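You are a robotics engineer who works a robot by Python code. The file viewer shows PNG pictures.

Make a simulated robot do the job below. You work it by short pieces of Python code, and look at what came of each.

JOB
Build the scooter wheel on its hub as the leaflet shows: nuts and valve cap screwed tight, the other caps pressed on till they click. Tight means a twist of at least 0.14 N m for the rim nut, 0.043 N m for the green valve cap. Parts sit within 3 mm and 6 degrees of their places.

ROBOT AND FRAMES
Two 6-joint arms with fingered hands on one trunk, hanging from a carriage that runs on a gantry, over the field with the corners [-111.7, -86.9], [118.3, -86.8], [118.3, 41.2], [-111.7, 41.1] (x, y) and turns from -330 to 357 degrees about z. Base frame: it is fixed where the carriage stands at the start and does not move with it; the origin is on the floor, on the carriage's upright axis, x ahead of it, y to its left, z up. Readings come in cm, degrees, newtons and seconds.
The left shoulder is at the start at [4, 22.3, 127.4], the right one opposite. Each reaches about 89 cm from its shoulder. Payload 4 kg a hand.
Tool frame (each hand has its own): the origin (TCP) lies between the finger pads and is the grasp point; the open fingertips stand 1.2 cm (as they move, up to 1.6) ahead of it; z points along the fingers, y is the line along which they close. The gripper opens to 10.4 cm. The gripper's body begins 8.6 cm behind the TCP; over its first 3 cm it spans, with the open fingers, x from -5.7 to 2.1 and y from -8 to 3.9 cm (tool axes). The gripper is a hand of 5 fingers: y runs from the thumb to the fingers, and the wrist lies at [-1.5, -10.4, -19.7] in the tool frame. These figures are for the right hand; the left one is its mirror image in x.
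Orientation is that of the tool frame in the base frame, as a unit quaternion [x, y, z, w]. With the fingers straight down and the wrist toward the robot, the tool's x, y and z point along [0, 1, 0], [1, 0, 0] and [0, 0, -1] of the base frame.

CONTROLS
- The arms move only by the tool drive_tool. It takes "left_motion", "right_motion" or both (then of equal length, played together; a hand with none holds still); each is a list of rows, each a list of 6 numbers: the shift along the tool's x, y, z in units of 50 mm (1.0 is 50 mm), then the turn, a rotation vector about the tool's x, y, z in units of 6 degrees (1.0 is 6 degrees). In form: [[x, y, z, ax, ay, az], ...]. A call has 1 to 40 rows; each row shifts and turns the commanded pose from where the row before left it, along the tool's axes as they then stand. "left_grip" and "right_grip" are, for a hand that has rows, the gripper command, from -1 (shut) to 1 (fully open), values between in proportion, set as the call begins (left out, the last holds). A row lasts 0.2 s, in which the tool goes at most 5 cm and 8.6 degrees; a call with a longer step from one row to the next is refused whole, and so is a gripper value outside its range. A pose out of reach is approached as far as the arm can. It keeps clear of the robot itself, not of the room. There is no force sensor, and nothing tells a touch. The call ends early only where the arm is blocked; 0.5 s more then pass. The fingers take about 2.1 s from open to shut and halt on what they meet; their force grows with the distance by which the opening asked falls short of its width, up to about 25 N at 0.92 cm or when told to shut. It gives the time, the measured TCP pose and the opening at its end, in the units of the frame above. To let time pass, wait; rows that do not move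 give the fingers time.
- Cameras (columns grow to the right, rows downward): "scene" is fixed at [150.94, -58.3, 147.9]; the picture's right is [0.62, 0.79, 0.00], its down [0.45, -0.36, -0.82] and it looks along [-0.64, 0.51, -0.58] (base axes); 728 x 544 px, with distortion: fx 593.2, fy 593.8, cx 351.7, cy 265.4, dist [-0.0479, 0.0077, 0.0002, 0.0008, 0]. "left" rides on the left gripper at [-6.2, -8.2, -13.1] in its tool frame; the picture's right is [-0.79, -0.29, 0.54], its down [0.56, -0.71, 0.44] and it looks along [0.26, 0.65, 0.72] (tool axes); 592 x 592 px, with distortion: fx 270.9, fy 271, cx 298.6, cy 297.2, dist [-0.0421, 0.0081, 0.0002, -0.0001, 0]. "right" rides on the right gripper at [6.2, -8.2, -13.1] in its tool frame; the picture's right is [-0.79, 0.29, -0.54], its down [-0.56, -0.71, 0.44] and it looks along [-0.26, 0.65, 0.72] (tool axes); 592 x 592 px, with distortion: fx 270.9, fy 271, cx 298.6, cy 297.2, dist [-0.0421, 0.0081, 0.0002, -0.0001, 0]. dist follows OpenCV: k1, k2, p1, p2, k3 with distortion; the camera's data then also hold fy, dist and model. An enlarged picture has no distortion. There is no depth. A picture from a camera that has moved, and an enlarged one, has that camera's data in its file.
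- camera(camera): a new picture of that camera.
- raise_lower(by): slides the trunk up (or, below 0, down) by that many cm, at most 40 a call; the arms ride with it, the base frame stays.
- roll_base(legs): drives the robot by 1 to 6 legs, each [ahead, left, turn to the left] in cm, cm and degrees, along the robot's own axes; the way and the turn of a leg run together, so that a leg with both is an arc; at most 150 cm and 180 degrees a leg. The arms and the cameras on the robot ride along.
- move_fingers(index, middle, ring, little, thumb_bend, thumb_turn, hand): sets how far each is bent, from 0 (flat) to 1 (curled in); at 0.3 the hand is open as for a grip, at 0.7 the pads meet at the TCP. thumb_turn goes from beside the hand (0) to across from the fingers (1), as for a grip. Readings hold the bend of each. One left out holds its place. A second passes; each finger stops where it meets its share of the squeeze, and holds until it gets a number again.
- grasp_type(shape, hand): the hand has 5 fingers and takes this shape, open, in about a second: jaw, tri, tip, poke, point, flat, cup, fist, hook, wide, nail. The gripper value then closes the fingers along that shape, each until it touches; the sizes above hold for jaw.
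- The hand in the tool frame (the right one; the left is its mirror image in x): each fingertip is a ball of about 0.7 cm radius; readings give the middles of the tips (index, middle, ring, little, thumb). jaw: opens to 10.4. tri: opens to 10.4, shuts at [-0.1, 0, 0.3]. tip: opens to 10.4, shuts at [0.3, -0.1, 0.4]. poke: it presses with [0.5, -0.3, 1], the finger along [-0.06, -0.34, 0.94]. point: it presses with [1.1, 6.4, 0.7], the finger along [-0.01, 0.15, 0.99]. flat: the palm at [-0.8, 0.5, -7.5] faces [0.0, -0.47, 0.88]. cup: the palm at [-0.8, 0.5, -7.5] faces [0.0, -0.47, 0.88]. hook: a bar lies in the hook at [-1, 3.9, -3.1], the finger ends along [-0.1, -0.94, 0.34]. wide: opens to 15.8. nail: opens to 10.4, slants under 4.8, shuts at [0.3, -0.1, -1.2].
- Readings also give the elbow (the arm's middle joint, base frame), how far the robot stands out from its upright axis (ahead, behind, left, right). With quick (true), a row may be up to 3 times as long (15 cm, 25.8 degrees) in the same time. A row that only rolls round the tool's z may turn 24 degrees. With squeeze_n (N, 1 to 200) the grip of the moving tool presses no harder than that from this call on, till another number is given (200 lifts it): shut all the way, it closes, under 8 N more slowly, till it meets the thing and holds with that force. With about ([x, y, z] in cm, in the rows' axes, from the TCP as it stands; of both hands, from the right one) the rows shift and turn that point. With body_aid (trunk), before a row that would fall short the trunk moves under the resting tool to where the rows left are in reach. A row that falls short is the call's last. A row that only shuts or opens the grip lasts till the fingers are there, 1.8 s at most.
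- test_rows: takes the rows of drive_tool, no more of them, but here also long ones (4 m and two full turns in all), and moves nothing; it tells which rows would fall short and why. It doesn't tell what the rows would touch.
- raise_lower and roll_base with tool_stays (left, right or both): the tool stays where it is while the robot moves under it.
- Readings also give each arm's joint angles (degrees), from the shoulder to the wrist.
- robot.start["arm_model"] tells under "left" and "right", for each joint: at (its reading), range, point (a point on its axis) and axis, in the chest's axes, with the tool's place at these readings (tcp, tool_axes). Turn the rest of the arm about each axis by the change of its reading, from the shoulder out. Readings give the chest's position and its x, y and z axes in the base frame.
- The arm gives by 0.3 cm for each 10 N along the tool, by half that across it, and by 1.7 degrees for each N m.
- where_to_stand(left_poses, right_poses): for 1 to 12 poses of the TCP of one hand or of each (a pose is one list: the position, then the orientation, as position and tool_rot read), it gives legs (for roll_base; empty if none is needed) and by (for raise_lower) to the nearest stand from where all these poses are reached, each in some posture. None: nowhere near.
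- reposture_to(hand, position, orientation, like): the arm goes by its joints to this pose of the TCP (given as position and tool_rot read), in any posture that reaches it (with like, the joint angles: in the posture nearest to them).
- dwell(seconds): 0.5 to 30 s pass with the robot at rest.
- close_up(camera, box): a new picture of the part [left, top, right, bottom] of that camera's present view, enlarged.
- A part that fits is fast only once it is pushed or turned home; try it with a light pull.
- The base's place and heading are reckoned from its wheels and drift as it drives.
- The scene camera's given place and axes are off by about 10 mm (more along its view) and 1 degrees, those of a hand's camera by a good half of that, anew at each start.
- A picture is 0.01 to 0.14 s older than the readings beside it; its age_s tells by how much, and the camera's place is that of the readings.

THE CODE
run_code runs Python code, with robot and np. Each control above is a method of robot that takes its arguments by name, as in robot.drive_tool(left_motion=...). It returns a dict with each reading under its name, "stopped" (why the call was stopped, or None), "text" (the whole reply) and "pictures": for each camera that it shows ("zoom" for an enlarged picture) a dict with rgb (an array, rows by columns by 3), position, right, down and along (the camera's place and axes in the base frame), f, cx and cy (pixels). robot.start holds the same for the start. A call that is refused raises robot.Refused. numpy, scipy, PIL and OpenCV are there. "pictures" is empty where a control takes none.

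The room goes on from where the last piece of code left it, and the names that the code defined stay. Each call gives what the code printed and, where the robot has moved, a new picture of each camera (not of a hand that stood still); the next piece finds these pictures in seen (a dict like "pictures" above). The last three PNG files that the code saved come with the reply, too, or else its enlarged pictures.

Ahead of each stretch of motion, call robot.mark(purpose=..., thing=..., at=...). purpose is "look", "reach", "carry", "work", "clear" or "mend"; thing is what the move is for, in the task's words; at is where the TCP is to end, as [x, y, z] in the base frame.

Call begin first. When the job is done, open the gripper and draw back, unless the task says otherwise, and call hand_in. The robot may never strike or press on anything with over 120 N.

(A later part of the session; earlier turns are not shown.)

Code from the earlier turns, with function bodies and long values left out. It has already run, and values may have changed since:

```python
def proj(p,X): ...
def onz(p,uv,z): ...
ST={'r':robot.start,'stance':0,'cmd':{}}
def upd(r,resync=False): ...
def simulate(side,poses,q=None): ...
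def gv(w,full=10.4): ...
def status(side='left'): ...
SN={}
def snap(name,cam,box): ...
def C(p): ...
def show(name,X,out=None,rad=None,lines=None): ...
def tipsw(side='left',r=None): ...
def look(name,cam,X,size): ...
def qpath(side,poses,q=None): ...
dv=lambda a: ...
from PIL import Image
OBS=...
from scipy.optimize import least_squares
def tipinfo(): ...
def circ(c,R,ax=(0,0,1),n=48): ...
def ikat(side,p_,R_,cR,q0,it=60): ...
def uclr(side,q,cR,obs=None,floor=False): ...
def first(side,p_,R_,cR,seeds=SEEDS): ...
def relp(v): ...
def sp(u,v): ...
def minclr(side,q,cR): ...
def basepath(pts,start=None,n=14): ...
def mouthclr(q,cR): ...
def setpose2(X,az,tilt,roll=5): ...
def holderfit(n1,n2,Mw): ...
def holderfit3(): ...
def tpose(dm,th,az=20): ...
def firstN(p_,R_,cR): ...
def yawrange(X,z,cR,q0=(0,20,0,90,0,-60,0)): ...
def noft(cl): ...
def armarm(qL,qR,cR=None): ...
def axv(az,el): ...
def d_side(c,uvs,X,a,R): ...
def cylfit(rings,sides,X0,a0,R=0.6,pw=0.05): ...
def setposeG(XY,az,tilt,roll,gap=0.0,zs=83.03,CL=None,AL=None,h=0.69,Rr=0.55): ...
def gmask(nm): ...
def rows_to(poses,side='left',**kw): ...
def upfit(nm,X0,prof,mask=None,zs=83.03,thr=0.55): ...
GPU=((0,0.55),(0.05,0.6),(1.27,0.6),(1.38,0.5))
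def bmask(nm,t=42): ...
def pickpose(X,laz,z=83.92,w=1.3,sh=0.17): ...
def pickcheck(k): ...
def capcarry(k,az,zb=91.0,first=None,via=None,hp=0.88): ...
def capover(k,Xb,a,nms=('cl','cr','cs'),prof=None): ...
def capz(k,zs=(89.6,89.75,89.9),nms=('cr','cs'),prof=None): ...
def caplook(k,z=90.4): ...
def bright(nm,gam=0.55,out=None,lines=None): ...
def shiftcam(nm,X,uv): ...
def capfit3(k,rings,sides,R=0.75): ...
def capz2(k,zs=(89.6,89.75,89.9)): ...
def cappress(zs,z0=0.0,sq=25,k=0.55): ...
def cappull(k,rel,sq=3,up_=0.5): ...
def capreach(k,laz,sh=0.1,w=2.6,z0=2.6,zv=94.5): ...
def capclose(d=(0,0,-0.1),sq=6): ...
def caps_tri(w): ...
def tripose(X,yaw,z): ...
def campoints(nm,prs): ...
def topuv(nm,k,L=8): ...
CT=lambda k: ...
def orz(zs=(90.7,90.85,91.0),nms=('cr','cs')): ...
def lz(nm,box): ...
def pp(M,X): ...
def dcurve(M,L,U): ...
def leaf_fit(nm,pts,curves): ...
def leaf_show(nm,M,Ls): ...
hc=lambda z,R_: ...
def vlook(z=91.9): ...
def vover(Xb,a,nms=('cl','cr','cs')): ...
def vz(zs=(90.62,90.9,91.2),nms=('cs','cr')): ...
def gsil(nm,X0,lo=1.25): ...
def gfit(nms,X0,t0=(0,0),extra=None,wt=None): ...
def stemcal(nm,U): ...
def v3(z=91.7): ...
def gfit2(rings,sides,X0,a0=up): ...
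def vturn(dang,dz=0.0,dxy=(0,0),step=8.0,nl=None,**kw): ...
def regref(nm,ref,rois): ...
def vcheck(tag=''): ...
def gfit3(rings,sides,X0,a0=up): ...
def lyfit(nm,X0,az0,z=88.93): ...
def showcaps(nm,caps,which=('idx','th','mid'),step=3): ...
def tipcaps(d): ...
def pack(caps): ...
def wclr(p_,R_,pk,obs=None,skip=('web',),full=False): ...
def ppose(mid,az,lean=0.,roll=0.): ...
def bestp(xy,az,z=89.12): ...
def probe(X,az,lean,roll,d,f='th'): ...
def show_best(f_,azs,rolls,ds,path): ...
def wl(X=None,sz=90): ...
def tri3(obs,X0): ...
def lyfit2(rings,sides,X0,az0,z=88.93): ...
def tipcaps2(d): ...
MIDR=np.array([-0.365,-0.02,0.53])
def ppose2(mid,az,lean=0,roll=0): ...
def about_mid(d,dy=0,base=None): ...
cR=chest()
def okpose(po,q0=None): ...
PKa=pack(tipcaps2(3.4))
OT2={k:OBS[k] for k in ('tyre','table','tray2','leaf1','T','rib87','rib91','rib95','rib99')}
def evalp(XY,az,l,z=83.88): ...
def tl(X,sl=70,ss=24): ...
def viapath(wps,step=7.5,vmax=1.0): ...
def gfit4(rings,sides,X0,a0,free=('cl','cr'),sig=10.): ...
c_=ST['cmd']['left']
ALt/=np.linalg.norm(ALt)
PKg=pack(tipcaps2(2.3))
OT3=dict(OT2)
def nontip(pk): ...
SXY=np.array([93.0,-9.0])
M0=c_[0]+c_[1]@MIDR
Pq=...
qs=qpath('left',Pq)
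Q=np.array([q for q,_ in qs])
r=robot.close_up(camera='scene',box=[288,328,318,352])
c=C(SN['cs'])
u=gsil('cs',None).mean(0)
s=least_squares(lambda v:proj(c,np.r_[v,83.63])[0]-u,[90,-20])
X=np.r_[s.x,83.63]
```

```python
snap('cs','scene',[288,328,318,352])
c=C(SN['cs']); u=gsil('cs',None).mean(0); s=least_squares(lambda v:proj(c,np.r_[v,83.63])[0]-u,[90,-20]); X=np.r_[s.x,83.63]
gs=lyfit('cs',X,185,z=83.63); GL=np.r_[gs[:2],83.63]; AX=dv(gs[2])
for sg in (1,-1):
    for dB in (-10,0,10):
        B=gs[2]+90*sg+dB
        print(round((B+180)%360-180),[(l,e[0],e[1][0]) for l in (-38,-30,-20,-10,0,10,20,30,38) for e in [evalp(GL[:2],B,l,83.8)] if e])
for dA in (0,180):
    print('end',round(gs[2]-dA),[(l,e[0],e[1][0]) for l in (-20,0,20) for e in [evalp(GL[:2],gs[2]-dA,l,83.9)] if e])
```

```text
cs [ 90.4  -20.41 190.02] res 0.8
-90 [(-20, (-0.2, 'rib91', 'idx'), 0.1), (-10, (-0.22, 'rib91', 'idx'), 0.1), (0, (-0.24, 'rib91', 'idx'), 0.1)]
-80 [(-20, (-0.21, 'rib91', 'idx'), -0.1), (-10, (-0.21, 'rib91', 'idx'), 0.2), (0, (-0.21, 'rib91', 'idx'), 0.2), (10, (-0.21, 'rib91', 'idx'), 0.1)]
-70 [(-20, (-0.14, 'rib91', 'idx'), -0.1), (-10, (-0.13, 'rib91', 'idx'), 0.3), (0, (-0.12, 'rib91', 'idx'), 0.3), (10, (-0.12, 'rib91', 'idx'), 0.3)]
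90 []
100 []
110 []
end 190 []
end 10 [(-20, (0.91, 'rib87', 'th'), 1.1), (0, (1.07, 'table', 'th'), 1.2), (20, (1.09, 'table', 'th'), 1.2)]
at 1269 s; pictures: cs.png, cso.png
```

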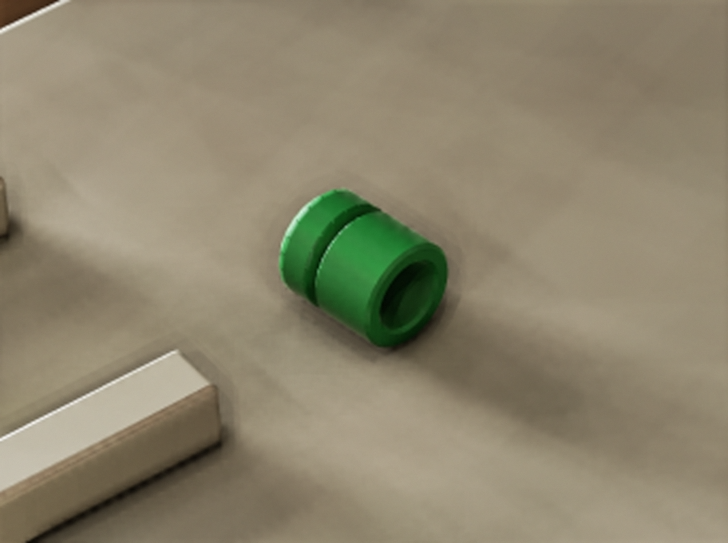

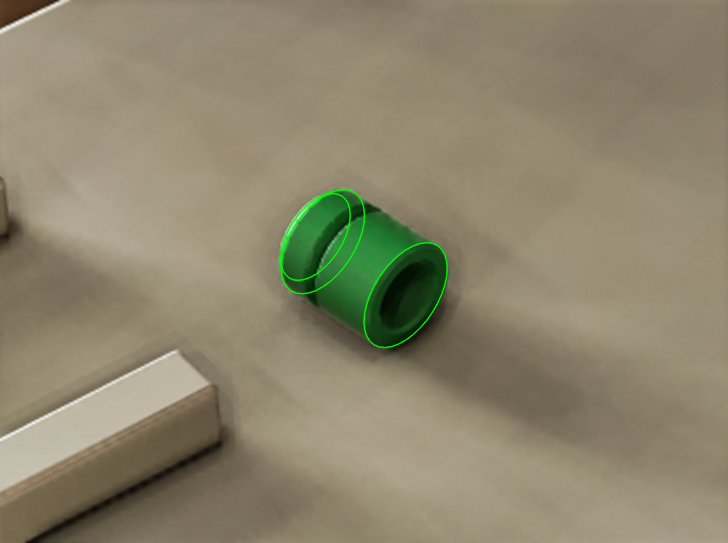

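```python
PKb=pack(tipcaps2(2.9)); GP=GL+0.12*AX
for B in (-92,-86,-80,-74):
    q=np.array([-5,45,0,60,95,-35,-60.])
    for l in (-10,-20,-25,-30,-35):
        po=ppose2(np.r_[GP[:2]+0.1*dv(B+180)[:2],83.75],B,l); q,ok,m=ikat('left',*po,cR,q,40)
        print(B,l,q.round().astype(int).tolist(),ok,wclr(*po,PKb,OT2,skip=('table',),full=True)[:2],min((v,k) for k,v in uclr('left',q,cR,{k:OT2[k] for k in ('tyre','hubtop')}).items()))
```

```text
-92 -10 [6, 34, 0, 60, 73, -39, -69] True [(0.09, 'rib91', 'idx'), (2.16, 'rib87', 'idx')] ((2.9, 'cam'), 'tyre')
-92 -20 [-1, 33, 0, 67, 69, -28, -70] True [(0.12, 'rib91', 'idx'), (1.11, 'hubtop', 'cam')] ((0.1, 'cam'), 'hubtop')
-92 -25 [-3, 32, 0, 69, 68, -23, -72] True [(-0.36, 'hubtop', 'cam'), (0.13, 'rib91', 'idx')] ((-1.4, 'cam'), 'hubtop')
-92 -30 [-5, 31, 0, 70, 67, -18, -75] True [(-1.71, 'hubtop', 'cam'), (-0.59, 'tyre', 'cam')] ((-2.7, 'cam'), 'hubtop')
-92 -35 [-6, 30, 0, 71, 69, -13, -81] True [(-3.06, 'hubtop', 'cam'), (-1.37, 'tyre', 'cam')] ((-4.1, 'cam'), 'hubtop')
-86 -10 [3, 33, 0, 63, 66, -35, -58] True [(0.02, 'rib91', 'idx'), (2.33, 'rib87', 'idx')] ((2.6, 'cam'), 'hubtop')
-86 -20 [-2, 31, 0, 69, 57, -25, -56] True [(0.04, 'rib91', 'idx'), (0.84, 'hubtop', 'cam')] ((-0.2, 'cam'), 'hubtop')
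-86 -25 [-4, 29, 0, 70, 52, -19, -55] True [(-0.4, 'hubtop', 'cam'), (0.05, 'rib91', 'idx')] ((-1.4, 'cam'), 'hubtop')
-86 -30 [-5, 27, 0, 70, 47, -14, -55] True [(-1.71, 'hubtop', 'cam'), (-0.38, 'tyre', 'cam')] ((-2.7, 'cam'), 'hubtop')
-86 -35 [-6, 25, 0, 69, 41, -8, -54] True [(-3.09, 'hubtop', 'cam'), (-0.88, 'tyre', 'cam')] ((-4.1, 'cam'), 'hubtop')
-80 -10 [2, 32, 0, 66, 56, -31, -46] True [(0.01, 'rib91', 'idx'), (2.5, 'rib87', 'idx')] ((2.3, 'cam'), 'hubtop')
-80 -20 [-3, 28, 0, 69, 42, -22, -40] True [(0.0, 'rib91', 'idx'), (0.83, 'hubtop', 'cam')] ((-0.2, 'cam'), 'hubtop')
-80 -25 [-4, 26, 0, 69, 34, -17, -37] True [(-0.4, 'hubtop', 'cam'), (-0.0, 'rib91', 'idx')] ((-1.4, 'cam'), 'hubtop')
-80 -30 [-5, 24, 0, 68, 23, -11, -31] True [(-1.71, 'hubtop', 'cam'), (-0.3, 'tyre', 'cam')] ((-2.7, 'cam'), 'hubtop')
-80 -35 [-4, 22, 0, 60, -11, 0, -3] False [(-3.09, 'hubtop', 'cam'), (-0.77, 'tyre', 'cam')] ((-4.1, 'cam'), 'hubtop')
-74 -10 [0, 30, 0, 67, 46, -29, -33] True [(0.04, 'rib91', 'idx'), (2.67, 'rib87', 'idx')] ((2.2, 'cam'), 'hubtop')
-74 -20 [-3, 26, 0, 68, 27, -20, -24] True [(0.01, 'rib91', 'idx'), (0.83, 'hubtop', 'cam')] ((-0.2, 'cam'), 'hubtop')
-74 -25 [-4, 24, 0, 67, 14, -15, -17] True [(-0.4, 'hubtop', 'cam'), (-0.0, 'rib91', 'idx')] ((-1.4, 'cam'), 'hubtop')
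-74 -30 [-4, 22, 0, 62, -9, -8, 1] True [(-1.71, 'hubtop', 'cam'), (-0.42, 'tyre', 'cam')] ((-2.7, 'cam'), 'hubtop')
-74 -35 [-4, 19, 0, 60, -12, -5, -1] False [(-3.09, 'hubtop', 'cam'), (-1.1, 'tyre', 'cam')] ((-4.7, 'cam'), 'hubtop')
at 1269 s; pictures: none, as the robot has not moved
```

```python
c_=ST['cmd']['left']; M0=c_[0]+c_[1]@MIDR
Pq=viapath([(M0,35,39),(np.r_[92.6,-11,86.0],31,30),(np.r_[90.7,-18.5,86.6],12,8),(np.r_[GL[:2],85.4],7,3),(np.r_[GL[:2],84.0],7,3)],step=7.0,vmax=1.4)
Q=np.array([q for q,_ in qpath('left',Pq)]); print(len(Pq),simulate('left',Pq),'J6 min',np.abs(Q[:,5]).min().round(),min(wclr(*p,pack(tipcaps2(3.7)),OT2,skip=(),full=True)[0] for p in Pq),min(min(uclr('left',q,cR,OT2).values()) for q in Q))
for XY in ((92.3,-17.5),(91.5,-17.5)):
    print([(az,l,e[0][0],e[2]) for az in (68,74) for l in (0,10,20) for e in [evalp(XY,az,l)] if e])
robot.mark(purpose='mend',thing='green valve cap',at=[float(v) for v in Pq[-1][0].round(1)])
rows_to(Pq,left_grip=gv(2.1),squeeze_n=20); status(); tipinfo(); tl(GL+[0,0,0.3],80,28)
```

```text
12 {'ok': True, 'margin': np.float64(31.2), 'jump': np.float64(9.7), 'elbow_z': 115, 'q': array([  8.,  17.,   0.,  58., -24., -53.,  87.])} J6 min 32.0 (1.17, 'table', 'th') (1.0, 'wrist')
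[(68, 20, 1.07, [22, 15, 0, 37, -26, -70, 146]), (74, 20, 1.07, [26, 14, 0, 30, -25, -71, 151])]
[(68, 10, 1.06, [30, 15, 0, 26, -23, -73, 139]), (68, 20, 1.07, [20, 14, 0, 40, -26, -71, 146]), (74, 20, 1.07, [24, 14, 0, 34, -25, -73, 151])]
left t 1271.8 pos [ 90.22 -20.15  84.46] yaw 23.4 dev [-0.03 -0.1  -0.05] rot dev [0.04 0.31 0.13] w 1.9 q [  8.  16.   0.  57. -24. -53.  87.] chest z 147.0
tips [[-0.69, 1.64, 0.35], [0.07, -1.75, 0.31]] dist 3.47 z [84.19 84.11]
[[ 92.01 -20.15  84.19]
 [ 88.6  -20.79  84.11]]
at 1272 s; pictures: scene, left, cl.png, cs.png, cr.png
```

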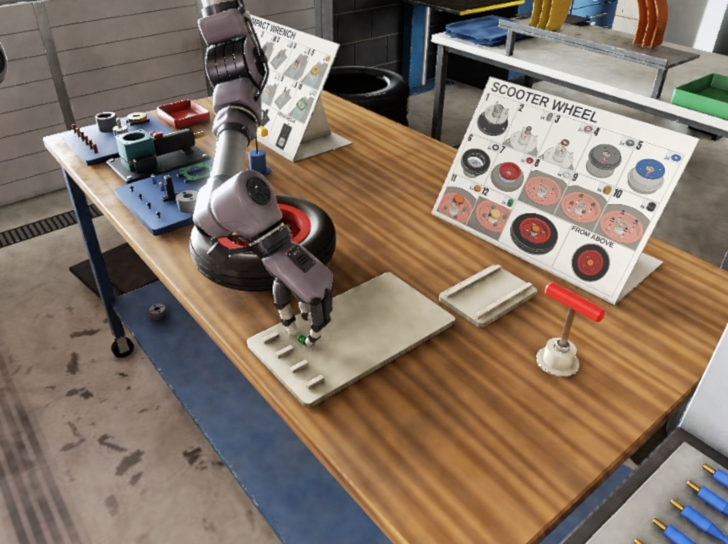

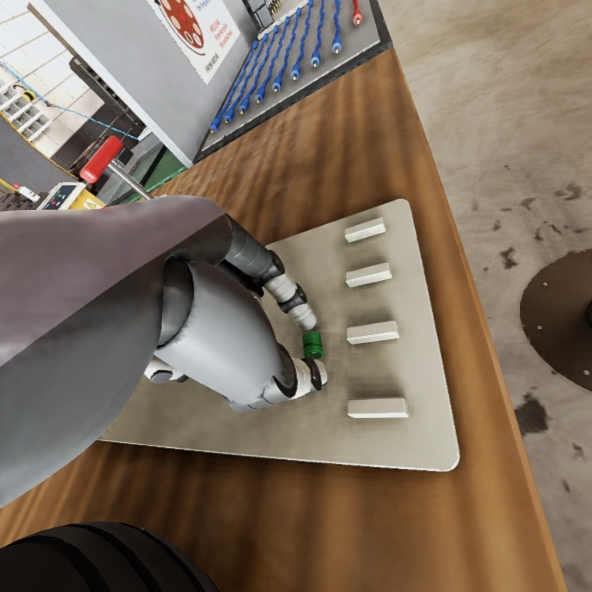

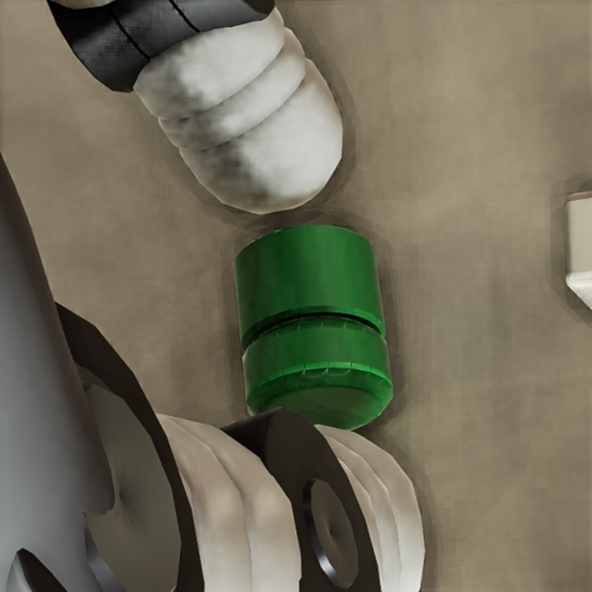

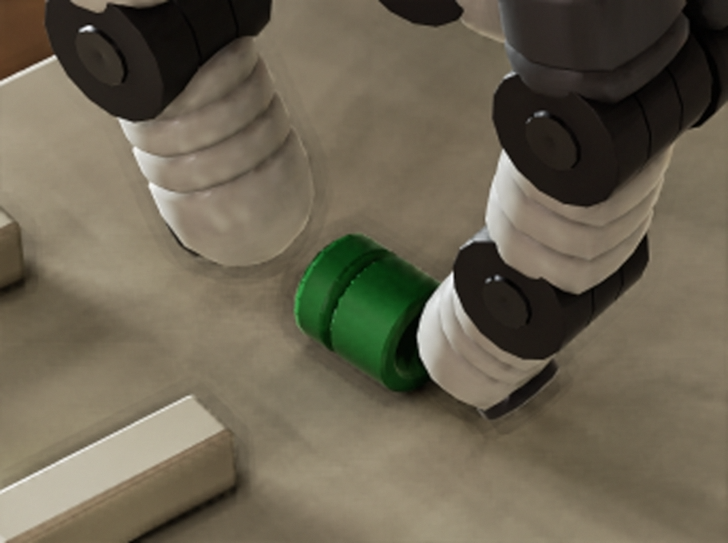

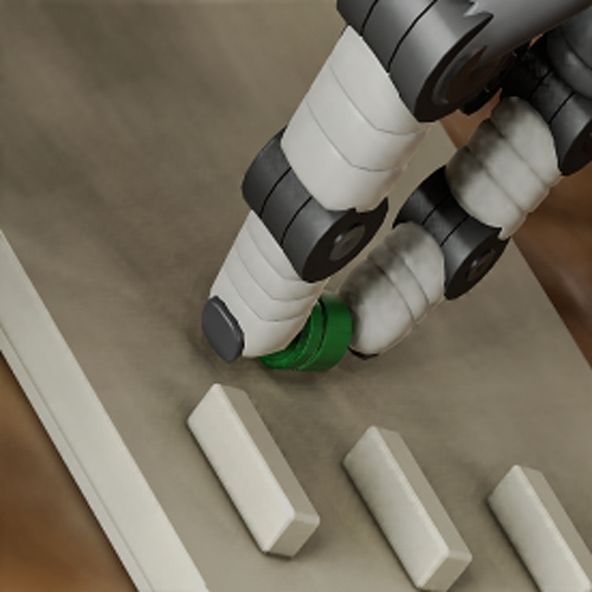

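```python
campoints('cl',[(GL,(313,325))]); campoints('cr',[(GL-0.69*AX+[0,0,0],(335,330))]) if False else None
Ti=tri3([('cl',(265,135)),('cs',(487,338))],np.array([92,-20.1,84.0])); Tt=tri3([('cl',(322,522)),('cs',(237,192))],np.array([88.7,-20.7,84.0])); M=(Ti+Tt)/2
print('mid',M.round(2),'along',((M-GL)@AX).round(2),'across',((M-GL)@dv(100)).round(2))
```

```text
cl shift [-1.7 11.5] [[0.0, 0.0]]
[ 91.96 -20.12  84.18] [-2.8 -0.2 -2.3  2.4]
[ 88.55 -20.89  84.22] [-1.1 -0.1 -1.1  1. ]
mid [ 90.25 -20.5   84.2 ] along 0.16 across -0.06
at 1272 s; pictures: none, as the robot has not moved
```

```python
c_=ST['cmd']['left']; d=-0.12*AX+0.05*dv(100)
rows_to([(c_[0]+d*t+[0,0,-0.22*t],c_[1]) for t in (0.6,1.0)]); c_=ST['cmd']['left']; M0=c_[0]+c_[1]@MIDR
LXY=np.array([92.0,-17.3])
Pq=viapath([(M0,7,3),(M0+[0,0.1,0.9],9,4),(np.r_[91.2,-18.8,85.3],38,13),(np.r_[LXY,84.7],66,19),(np.r_[LXY,83.98],69,19)],step=7.5,vmax=0.6)
Q=np.array([q for q,_ in qpath('left',Pq)]); sim=simulate('left',Pq); print(len(Pq),sim,Q[:,3].min().round(),min(wclr(*p,nontip(PKg),OT3,skip=(),full=True)[0] for p in Pq)); assert sim['ok']
rows_to([c_]*4,left_grip=gv(0.75),squeeze_n=3.5); status(); tipinfo()
rows_to(Pq); status(); tipinfo(); tl(np.r_[LXY,83.8],80,28)
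```

```text
12 {'ok': True, 'margin': np.float64(26.4), 'jump': np.float64(6.8), 'elbow_z': 115, 'q': array([ 22.,  15.,   0.,  37., -25., -71., 146.])} 37.0 (2.34, 'tray', 'ring')
left t 1273.9 pos [ 90.37 -20.14  84.35] yaw 23.4 dev [ 0.01 -0.17  0.06] rot dev [0.04 0.31 0.13] w 1.28 q [  8.  16.   0.  57. -24. -53.  87.] chest z 147.0
tips [[-0.73, 1.23, 0.4], [0.06, -1.27, 0.31]] dist 2.62 z [84.02 84.01]
left t 1276.8 pos [ 91.51 -17.34  84.42] yaw 84.9 dev [ 0.02 -0.12  0.06] rot dev [ 0.18  0.01 -0.19] w 1.28 q [ 22.  14.   0.  37. -25. -71. 145.] chest z 147.0
tips [[-0.73, 1.23, 0.4], [0.06, -1.27, 0.31]] dist 2.62 z [84.22 84.17]
[[ 92.44 -16.2   84.22]
 [ 91.44 -18.62  84.17]]
at 1277 s; pictures: scene, left, cl.png, cs.png, cr.png
```

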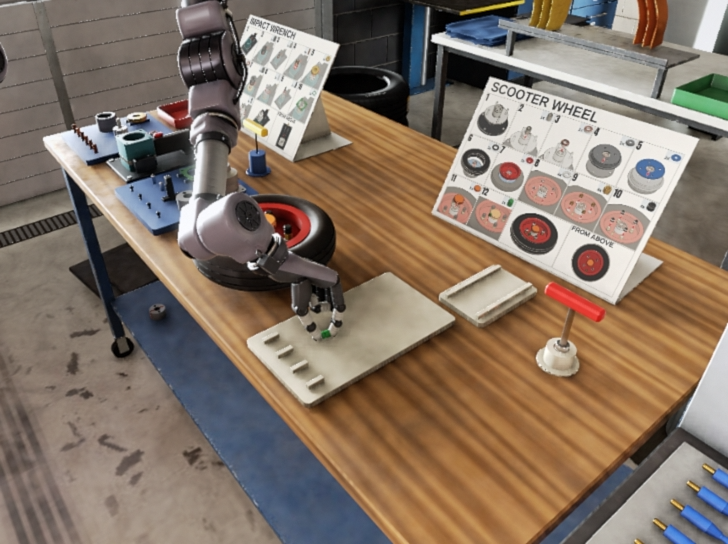

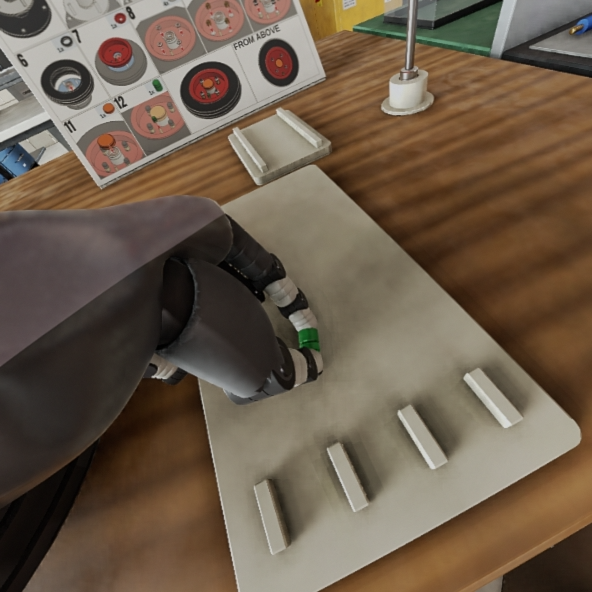

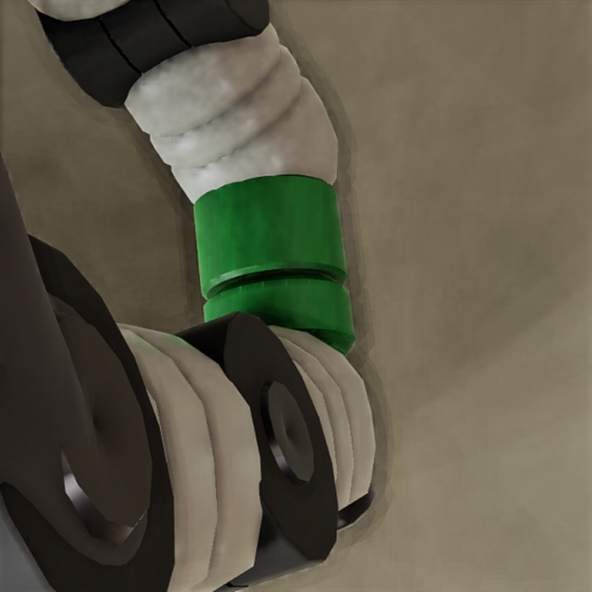

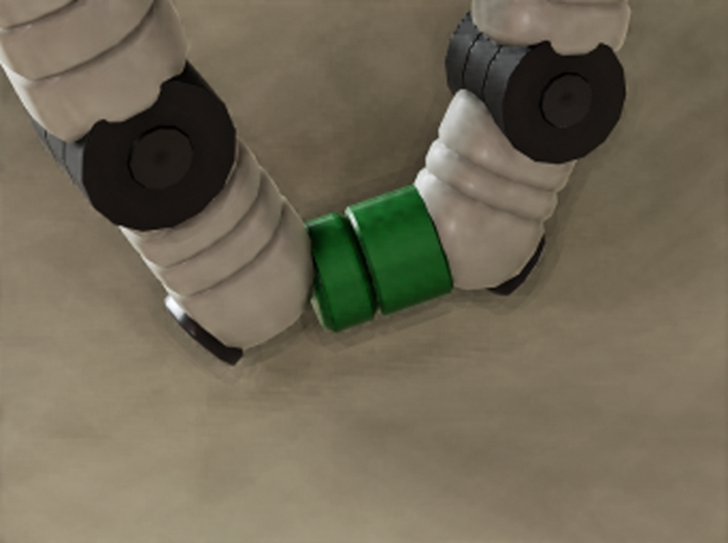

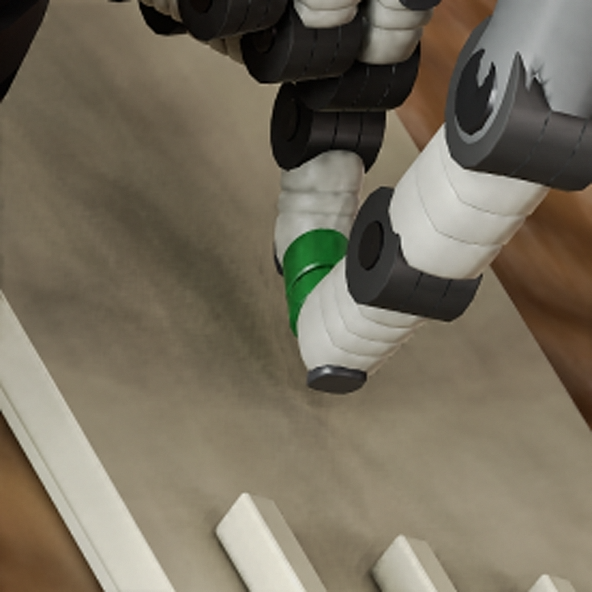

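```python
c_=ST['cmd']['left']; rows_to([(c_[0]+[0,0,-0.1],c_[1]),(c_[0]+[0,0,-0.19],c_[1])])
r=robot.drive_tool(left_motion=[[0]*6],left_grip=gv(2.3)); upd(r); status(); tipinfo(); tl(np.r_[LXY,83.8],80,28)
gs=lyfit('cs',np.r_[LXY,83.63],-110,z=83.63); gr=lyfit('cr',np.r_[LXY,83.63],-110,z=83.63)
```

```text
left t 1278.9 pos [ 91.66 -17.35  84.25] yaw 84.9 dev [ 0.17 -0.13  0.08] rot dev [ 0.18  0.01 -0.19] w 2.38 q [ 22.  14.   0.  36. -25. -71. 146.] chest z 147.0
tips [[-0.71, 1.81, 0.39], [0.1, -1.87, 0.33]] dist 3.77 z [84.02 84.  ]
[[ 92.62 -15.63  84.02]
 [ 91.5  -19.23  84.  ]]
cs [  92.1   -17.08 -109.02] res 0.6
cr [  92.24  -17.12 -116.14] res 1.7
at 1279 s; pictures: scene, left, cr.png, cso.png, cro.png
```

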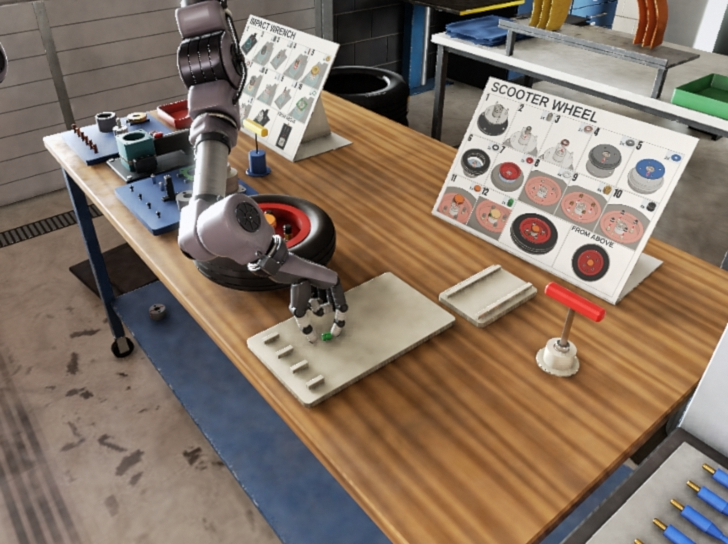

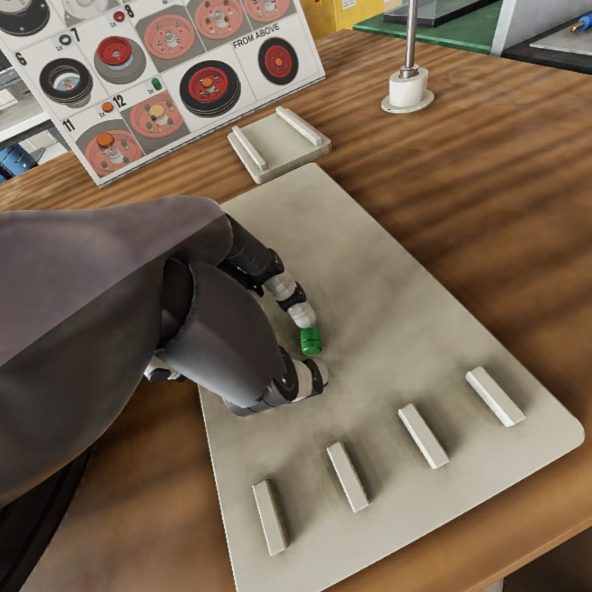

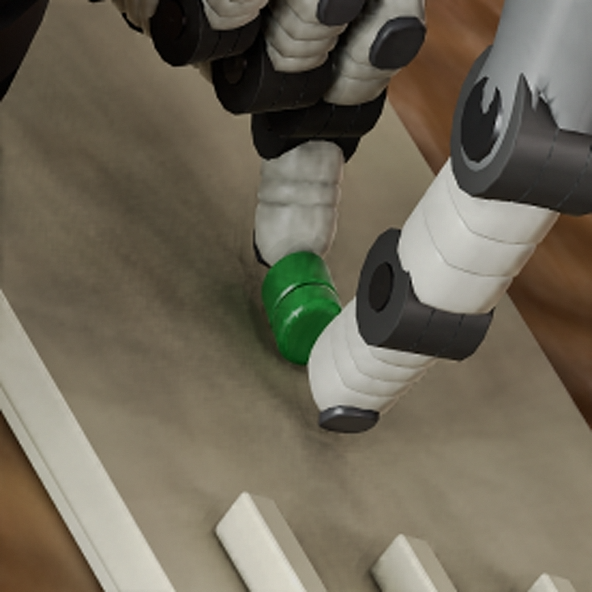

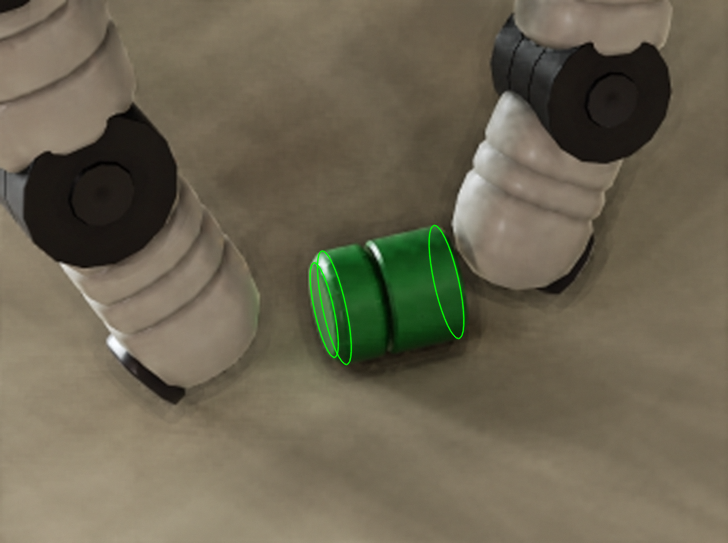

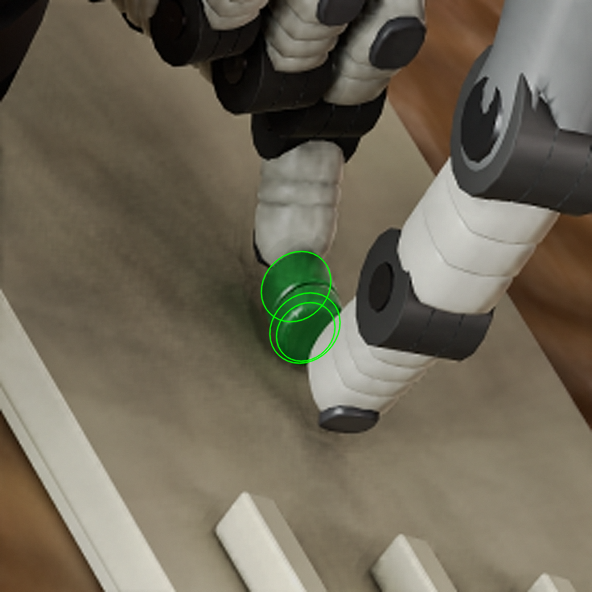

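```python
GL=np.r_[gs[:2],83.63]; AX=dv(gs[2]); GP=GL-0.04*AX; c_=ST['cmd']['left']; M0=c_[0]+c_[1]@MIDR
Pq=viapath([(M0,69,19),(M0+[0.08,0.2,1.6],66,17),(np.r_[GP[:2],86.6],35,3),(np.r_[GP[:2],86.5],3,-20),(np.r_[GP[:2],85.4],-16,-36),(np.r_[GP[:2],83.9],-17,-38)])
Q=np.array([q for q,_ in qpath('left',Pq)]); sim=simulate('left',Pq); cl_=min(wclr(*p,PKa,OT2,skip=('table',),full=True)[0] for p in Pq); uc=min(min(uclr('left',q,cR,OT2).values()) for q in Q)
print(len(Pq),sim,Q[:,3].min().round(),np.abs(Q[:,5]).min().round(),cl_,uc)
assert sim['ok'] and cl_[0]>0.6 and uc[0]>0.2 and Q[:,3].min()>15
robot.mark(purpose='mend',thing='green valve cap',at=[float(v) for v in Pq[-1][0].round(1)])
rows_to(Pq); status(); tipinfo(); tl(GP+[0,0,0.3],80,28)
```

```text
18 {'ok': True, 'margin': np.float64(27.5), 'jump': np.float64(7.7), 'elbow_z': 115, 'q': array([ 17.,  13.,   0.,  33., -63., -52.,  75.])} 33.0 52.0 (2.67, 'tyre', 'lit') (1.2, 'th')
left t 1283.1 pos [ 92.11 -17.25  84.68] yaw -5.6 dev [ 0.11 -0.19  0.15] rot dev [0.02 0.35 0.02] w 2.44 q [ 17.  13.   0.  32. -63. -52.  75.] chest z 147.0
tips [[-0.71, 1.81, 0.39], [0.1, -1.87, 0.33]] dist 3.77 z [84.32 84.11]
[[ 93.99 -17.77  84.32]
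 [ 90.35 -16.8   84.11]]
at 1283 s; pictures: scene, left, cl.png, cs.png, cr.png
```

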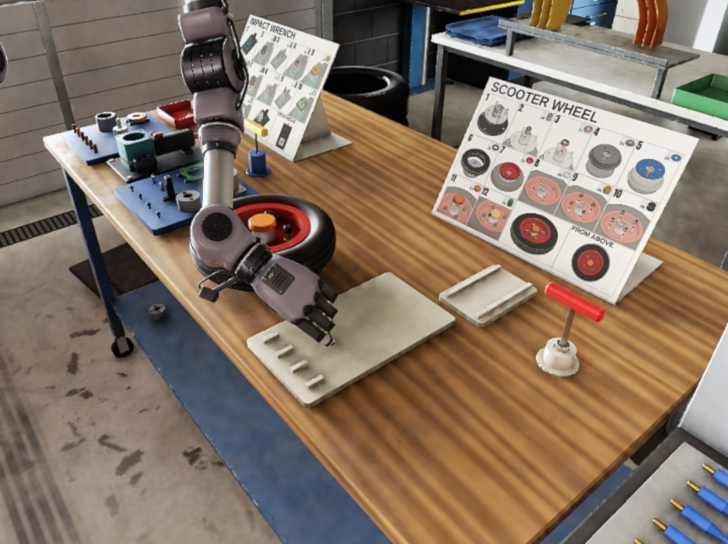

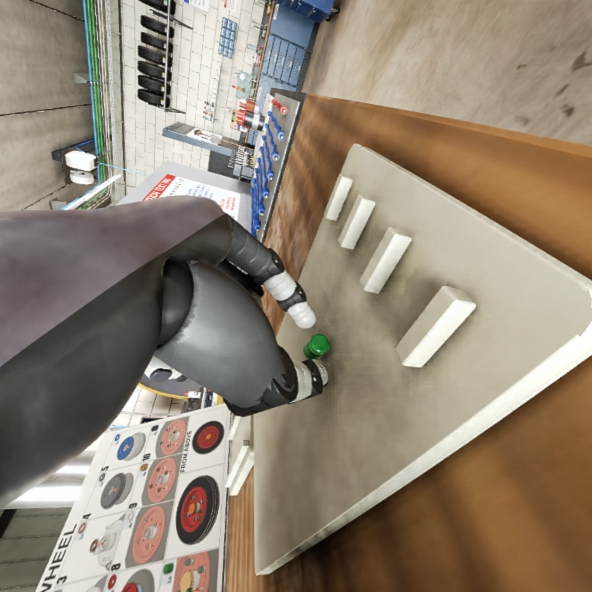

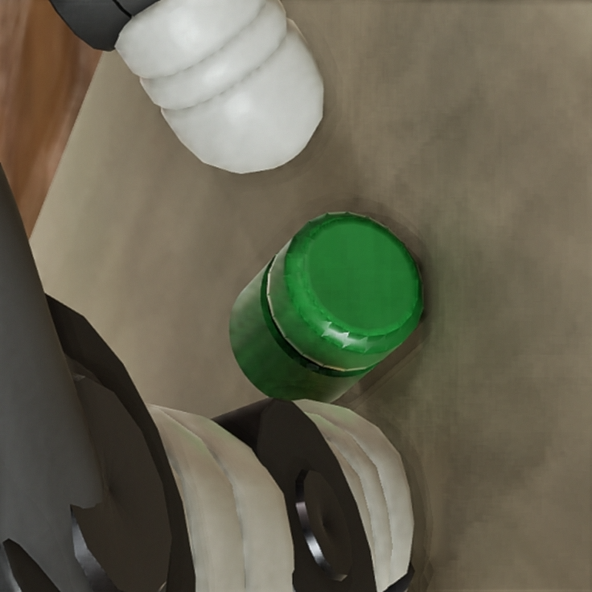

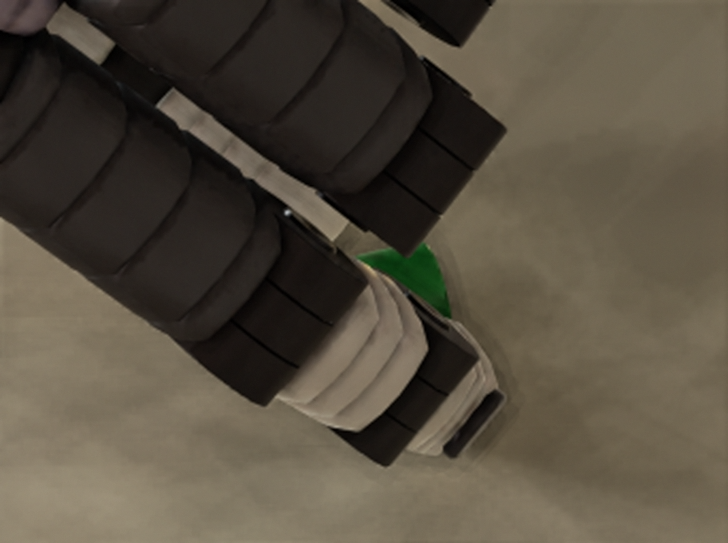

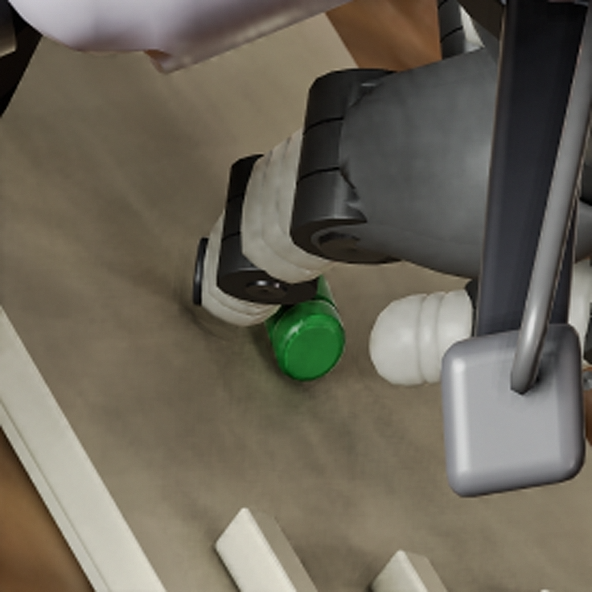

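```python
TOPC=GL+0.69*AX
campoints('cr',[(TOPC,(311,349))]); campoints('cl',[(TOPC,(361,276))])
Ti=tri3([('cl',(246,96)),('cs',(436,386)),('cr',(414,339))],np.array([94,-17.7,84.2]))
tw=np.array(tipsw('left'))[[0,4]]; Tt=Ti+(tw[1]-tw[0])*0.96; M=(Ti+Tt)/2
print('mid',M.round(2),'along axis',((M-GL)@AX).round(2),'across',((M-GL)@dv(-19)).round(2),'reading mid',tw.mean(0).round(2))
for nm in ('cl','cr'): show(nm,[Ti,Tt],rad=0.7,out=nm+'o',lines=[circ(GL+(h-0.69)*AX,R_,AX) for h,R_ in GPU[1:]])
```

```text
cr shift [8.6 2.8] [[0.0, 0.0]]
cl shift [-4.8 10.5] [[0.0, 0.0]]
[ 93.98 -17.64  84.24] [-1.3 -2.5  0.  -0.5 -5.5  0.1]
mid [ 92.24 -17.17  84.14] along axis 0.04 across 0.16 reading mid [ 92.17 -17.29  84.21]
at 1283 s; pictures: clo.png, cro.png
```

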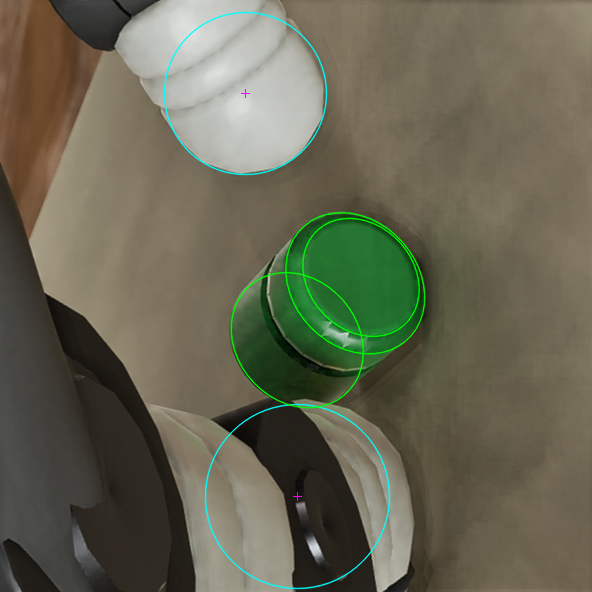

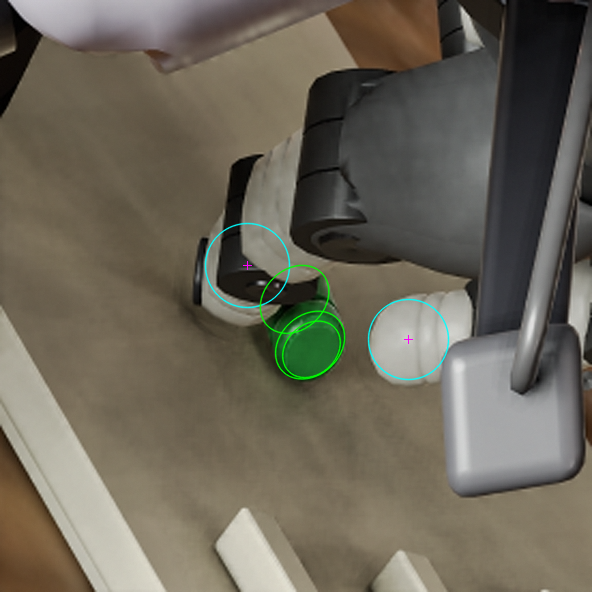

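```python
c_=ST['cmd']['left']; d=-0.12*dv(-19)
rows_to([(c_[0]+d*t+[0,0,-0.2*t],c_[1]) for t in (0.35,0.7,1.0)],left_grip=gv(1.6)); c_=ST['cmd']['left']
rows_to([(c_[0]+[0,0,-z],c_[1]) for z in (0.1,0.2,0.2,0.2)],left_grip=gv(0.75),squeeze_n=3.5); status(); tipinfo(); tl(GP+[0,0,0.2],70,28)
```

```text
left t 1286.1 pos [ 92.03 -17.31  84.49] yaw -5.4 dev [ 0.15 -0.29  0.36] rot dev [-0.08  0.22  0.14] w 0.93 q [ 17.  13.   0.  32. -63. -52.  76.] chest z 147.0
tips [[-0.65, 1.0, 0.4], [0.09, -1.13, 0.32]] dist 2.26 z [84.   84.06]
[[ 93.12 -17.7   84.  ]
 [ 90.99 -16.95  84.06]]
at 1286 s; pictures: scene, left, cl.png, cs.png, cr.png
```

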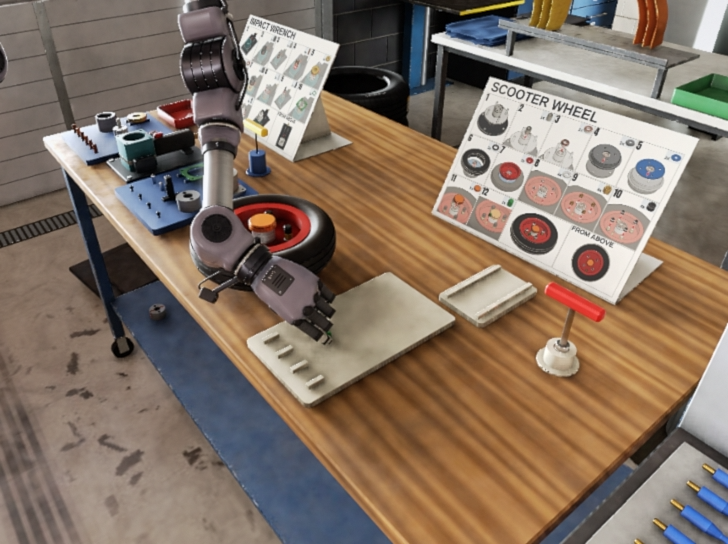

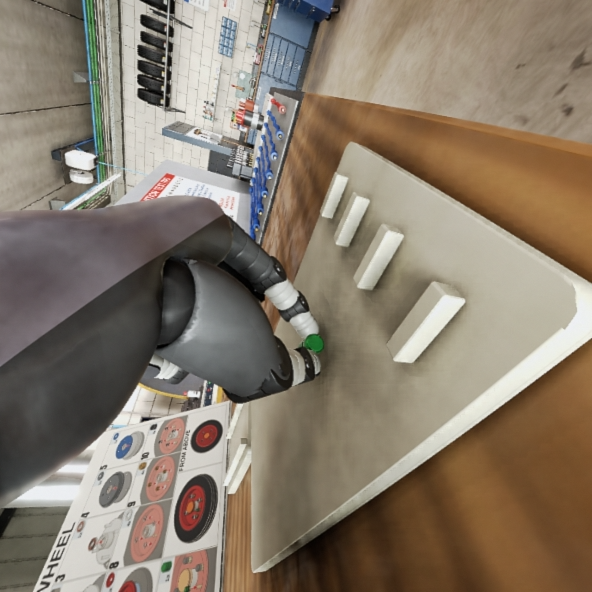

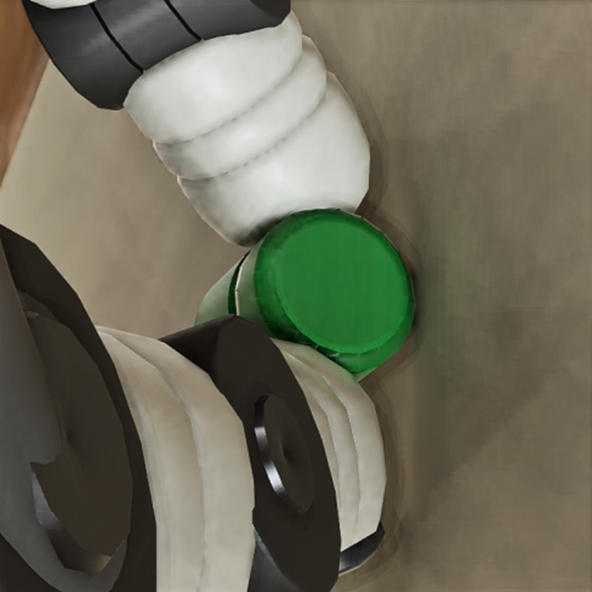

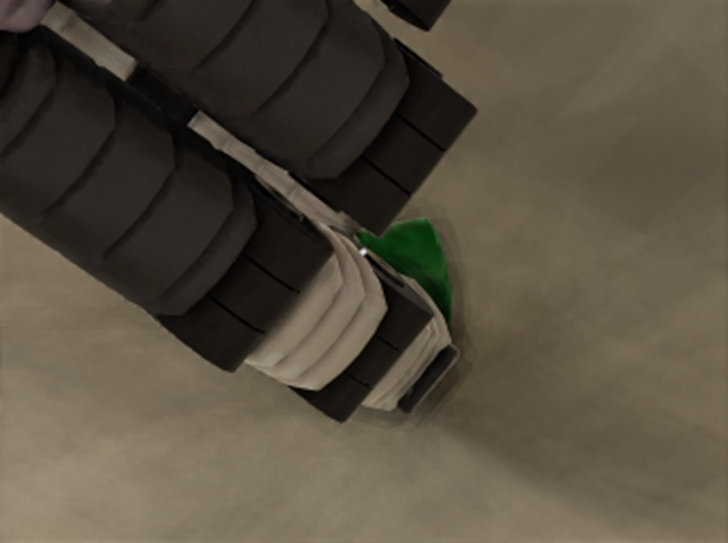

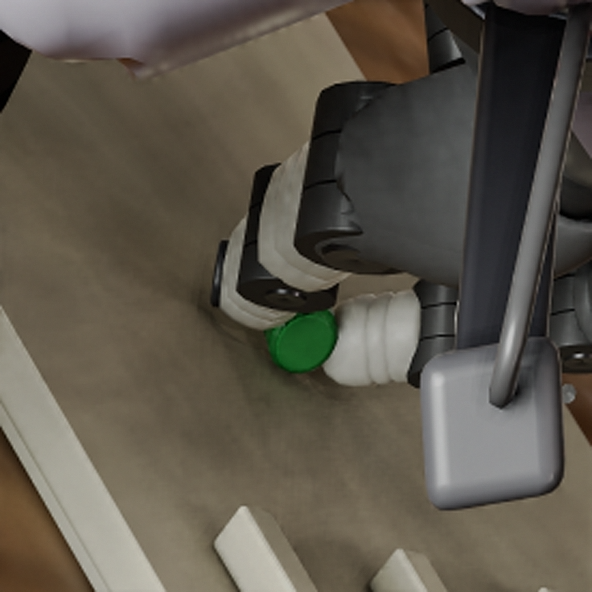

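```python
c_=ST['cmd']['left']; M0=c_[0]+c_[1]@MIDR; SXY=np.array([93.0,-10.0])
Pq=viapath([(M0,-17,-38),(M0+[-0.05,0.0,0.7],-17,-37.5),(M0+[-0.3,0.2,1.6],-14,-34),(np.r_[92.0,-15.5,86.3],5,-12),(np.r_[92.6,-12,86.3],27,18),(np.r_[SXY,85.1],35,37),(np.r_[SXY,84.15],35,39)],step=7.0,vmax=0.8)
Q=np.array([q for q,_ in qpath('left',Pq)]); sim=simulate('left',Pq); cl_=min(wclr(*p,nontip(PKg),OT3,skip=(),full=True)[0] for p in Pq); uc=min(min(uclr('left',q,cR,{k:OT2[k] for k in ('tyre','hubtop')}).values()) for q in Q)
print(len(Pq),sim,Q[:,3].min().round(),np.abs(Q[:,5]).min().round(),cl_,uc)
assert sim['ok'] and cl_[0]>0.4 and uc[0]>0.0
robot.mark(purpose='mend',thing='green valve cap',at=[float(v) for v in Pq[-1][0].round(1)])
rows_to(Pq,squeeze_n=3); status(); tipinfo(); tl(np.r_[SXY,83.9],70,28)
```

```text
18 {'ok': True, 'margin': np.float64(25.5), 'jump': np.float64(9.9), 'elbow_z': 115, 'q': array([ -8.,  27.,   0.,  58., -28., -29., 146.])} 33.0 29.0 (0.56, 'tray', 'lit') (-0.1, 'wrist')
Traceback (most recent call last):
  File "code612", line 6, in <module>
    assert sim['ok'] and cl_[0]>0.4 and uc[0]>0.0
           ^^^^^^^^^^^^^^^^^^^^^^^^^^^^^^^^^^^^^^
AssertionError
at 1286 s; pictures: none, as the robot has not moved
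```

```python
SXY=np.array([93.5,-9.0])
Pq=viapath([(M0,-17,-38),(M0+[-0.05,0.0,0.7],-17,-37.5),(M0+[-0.3,0.2,1.6],-14,-34),(np.r_[92.4,-15.5,87.0],5,-12),(np.r_[93.1,-11.5,87.0],27,18),(np.r_[SXY,85.2],35,37),(np.r_[SXY,84.15],35,39)],step=7.0,vmax=0.8)
Q=np.array([q for q,_ in qpath('left',Pq)]); sim=simulate('left',Pq); cl_=min(wclr(*p,nontip(PKg),OT3,skip=(),full=True)[0] for p in Pq); uc=min(min(uclr('left',q,cR,{k:OT2[k] for k in ('tyre','hubtop')}).values()) for q in Q)
print(len(Pq),sim,Q[:,3].min().round(),np.abs(Q[:,5]).min().round(),cl_,uc)
assert sim['ok'] and cl_[0]>0.4 and uc[0]>0.25
robot.mark(purpose='mend',thing='green valve cap',at=[float(v) for v in Pq[-1][0].round(1)])
rows_to(Pq,squeeze_n=3); status(); tipinfo(); tl(np.r_[SXY,83.9],70,28)
```

```text
19 {'ok': True, 'margin': np.float64(25.2), 'jump': np.float64(7.5), 'elbow_z': 115, 'q': array([ -8.,  28.,   0.,  56., -27., -27., 147.])} 34.0 27.0 (0.56, 'tray', 'lit') (0.3, 'wrist')
left t 1290.5 pos [93.09 -8.63 84.22] yaw 49.2 dev [ 0.02 -0.07 -0.11] rot dev [ 0.04 -0.1  -0.02] w 1.0 q [ -8.  28.   0.  56. -28. -27. 147.] chest z 147.0
tips [[-0.65, 1.0, 0.4], [0.13, -1.08, 0.3]] dist 2.22 z [84.17 84.06]
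[[94.32 -8.37 84.17]
 [92.43 -9.53 84.06]]
at 1291 s; pictures: scene, left, cl.png, cs.png, cr.png
```

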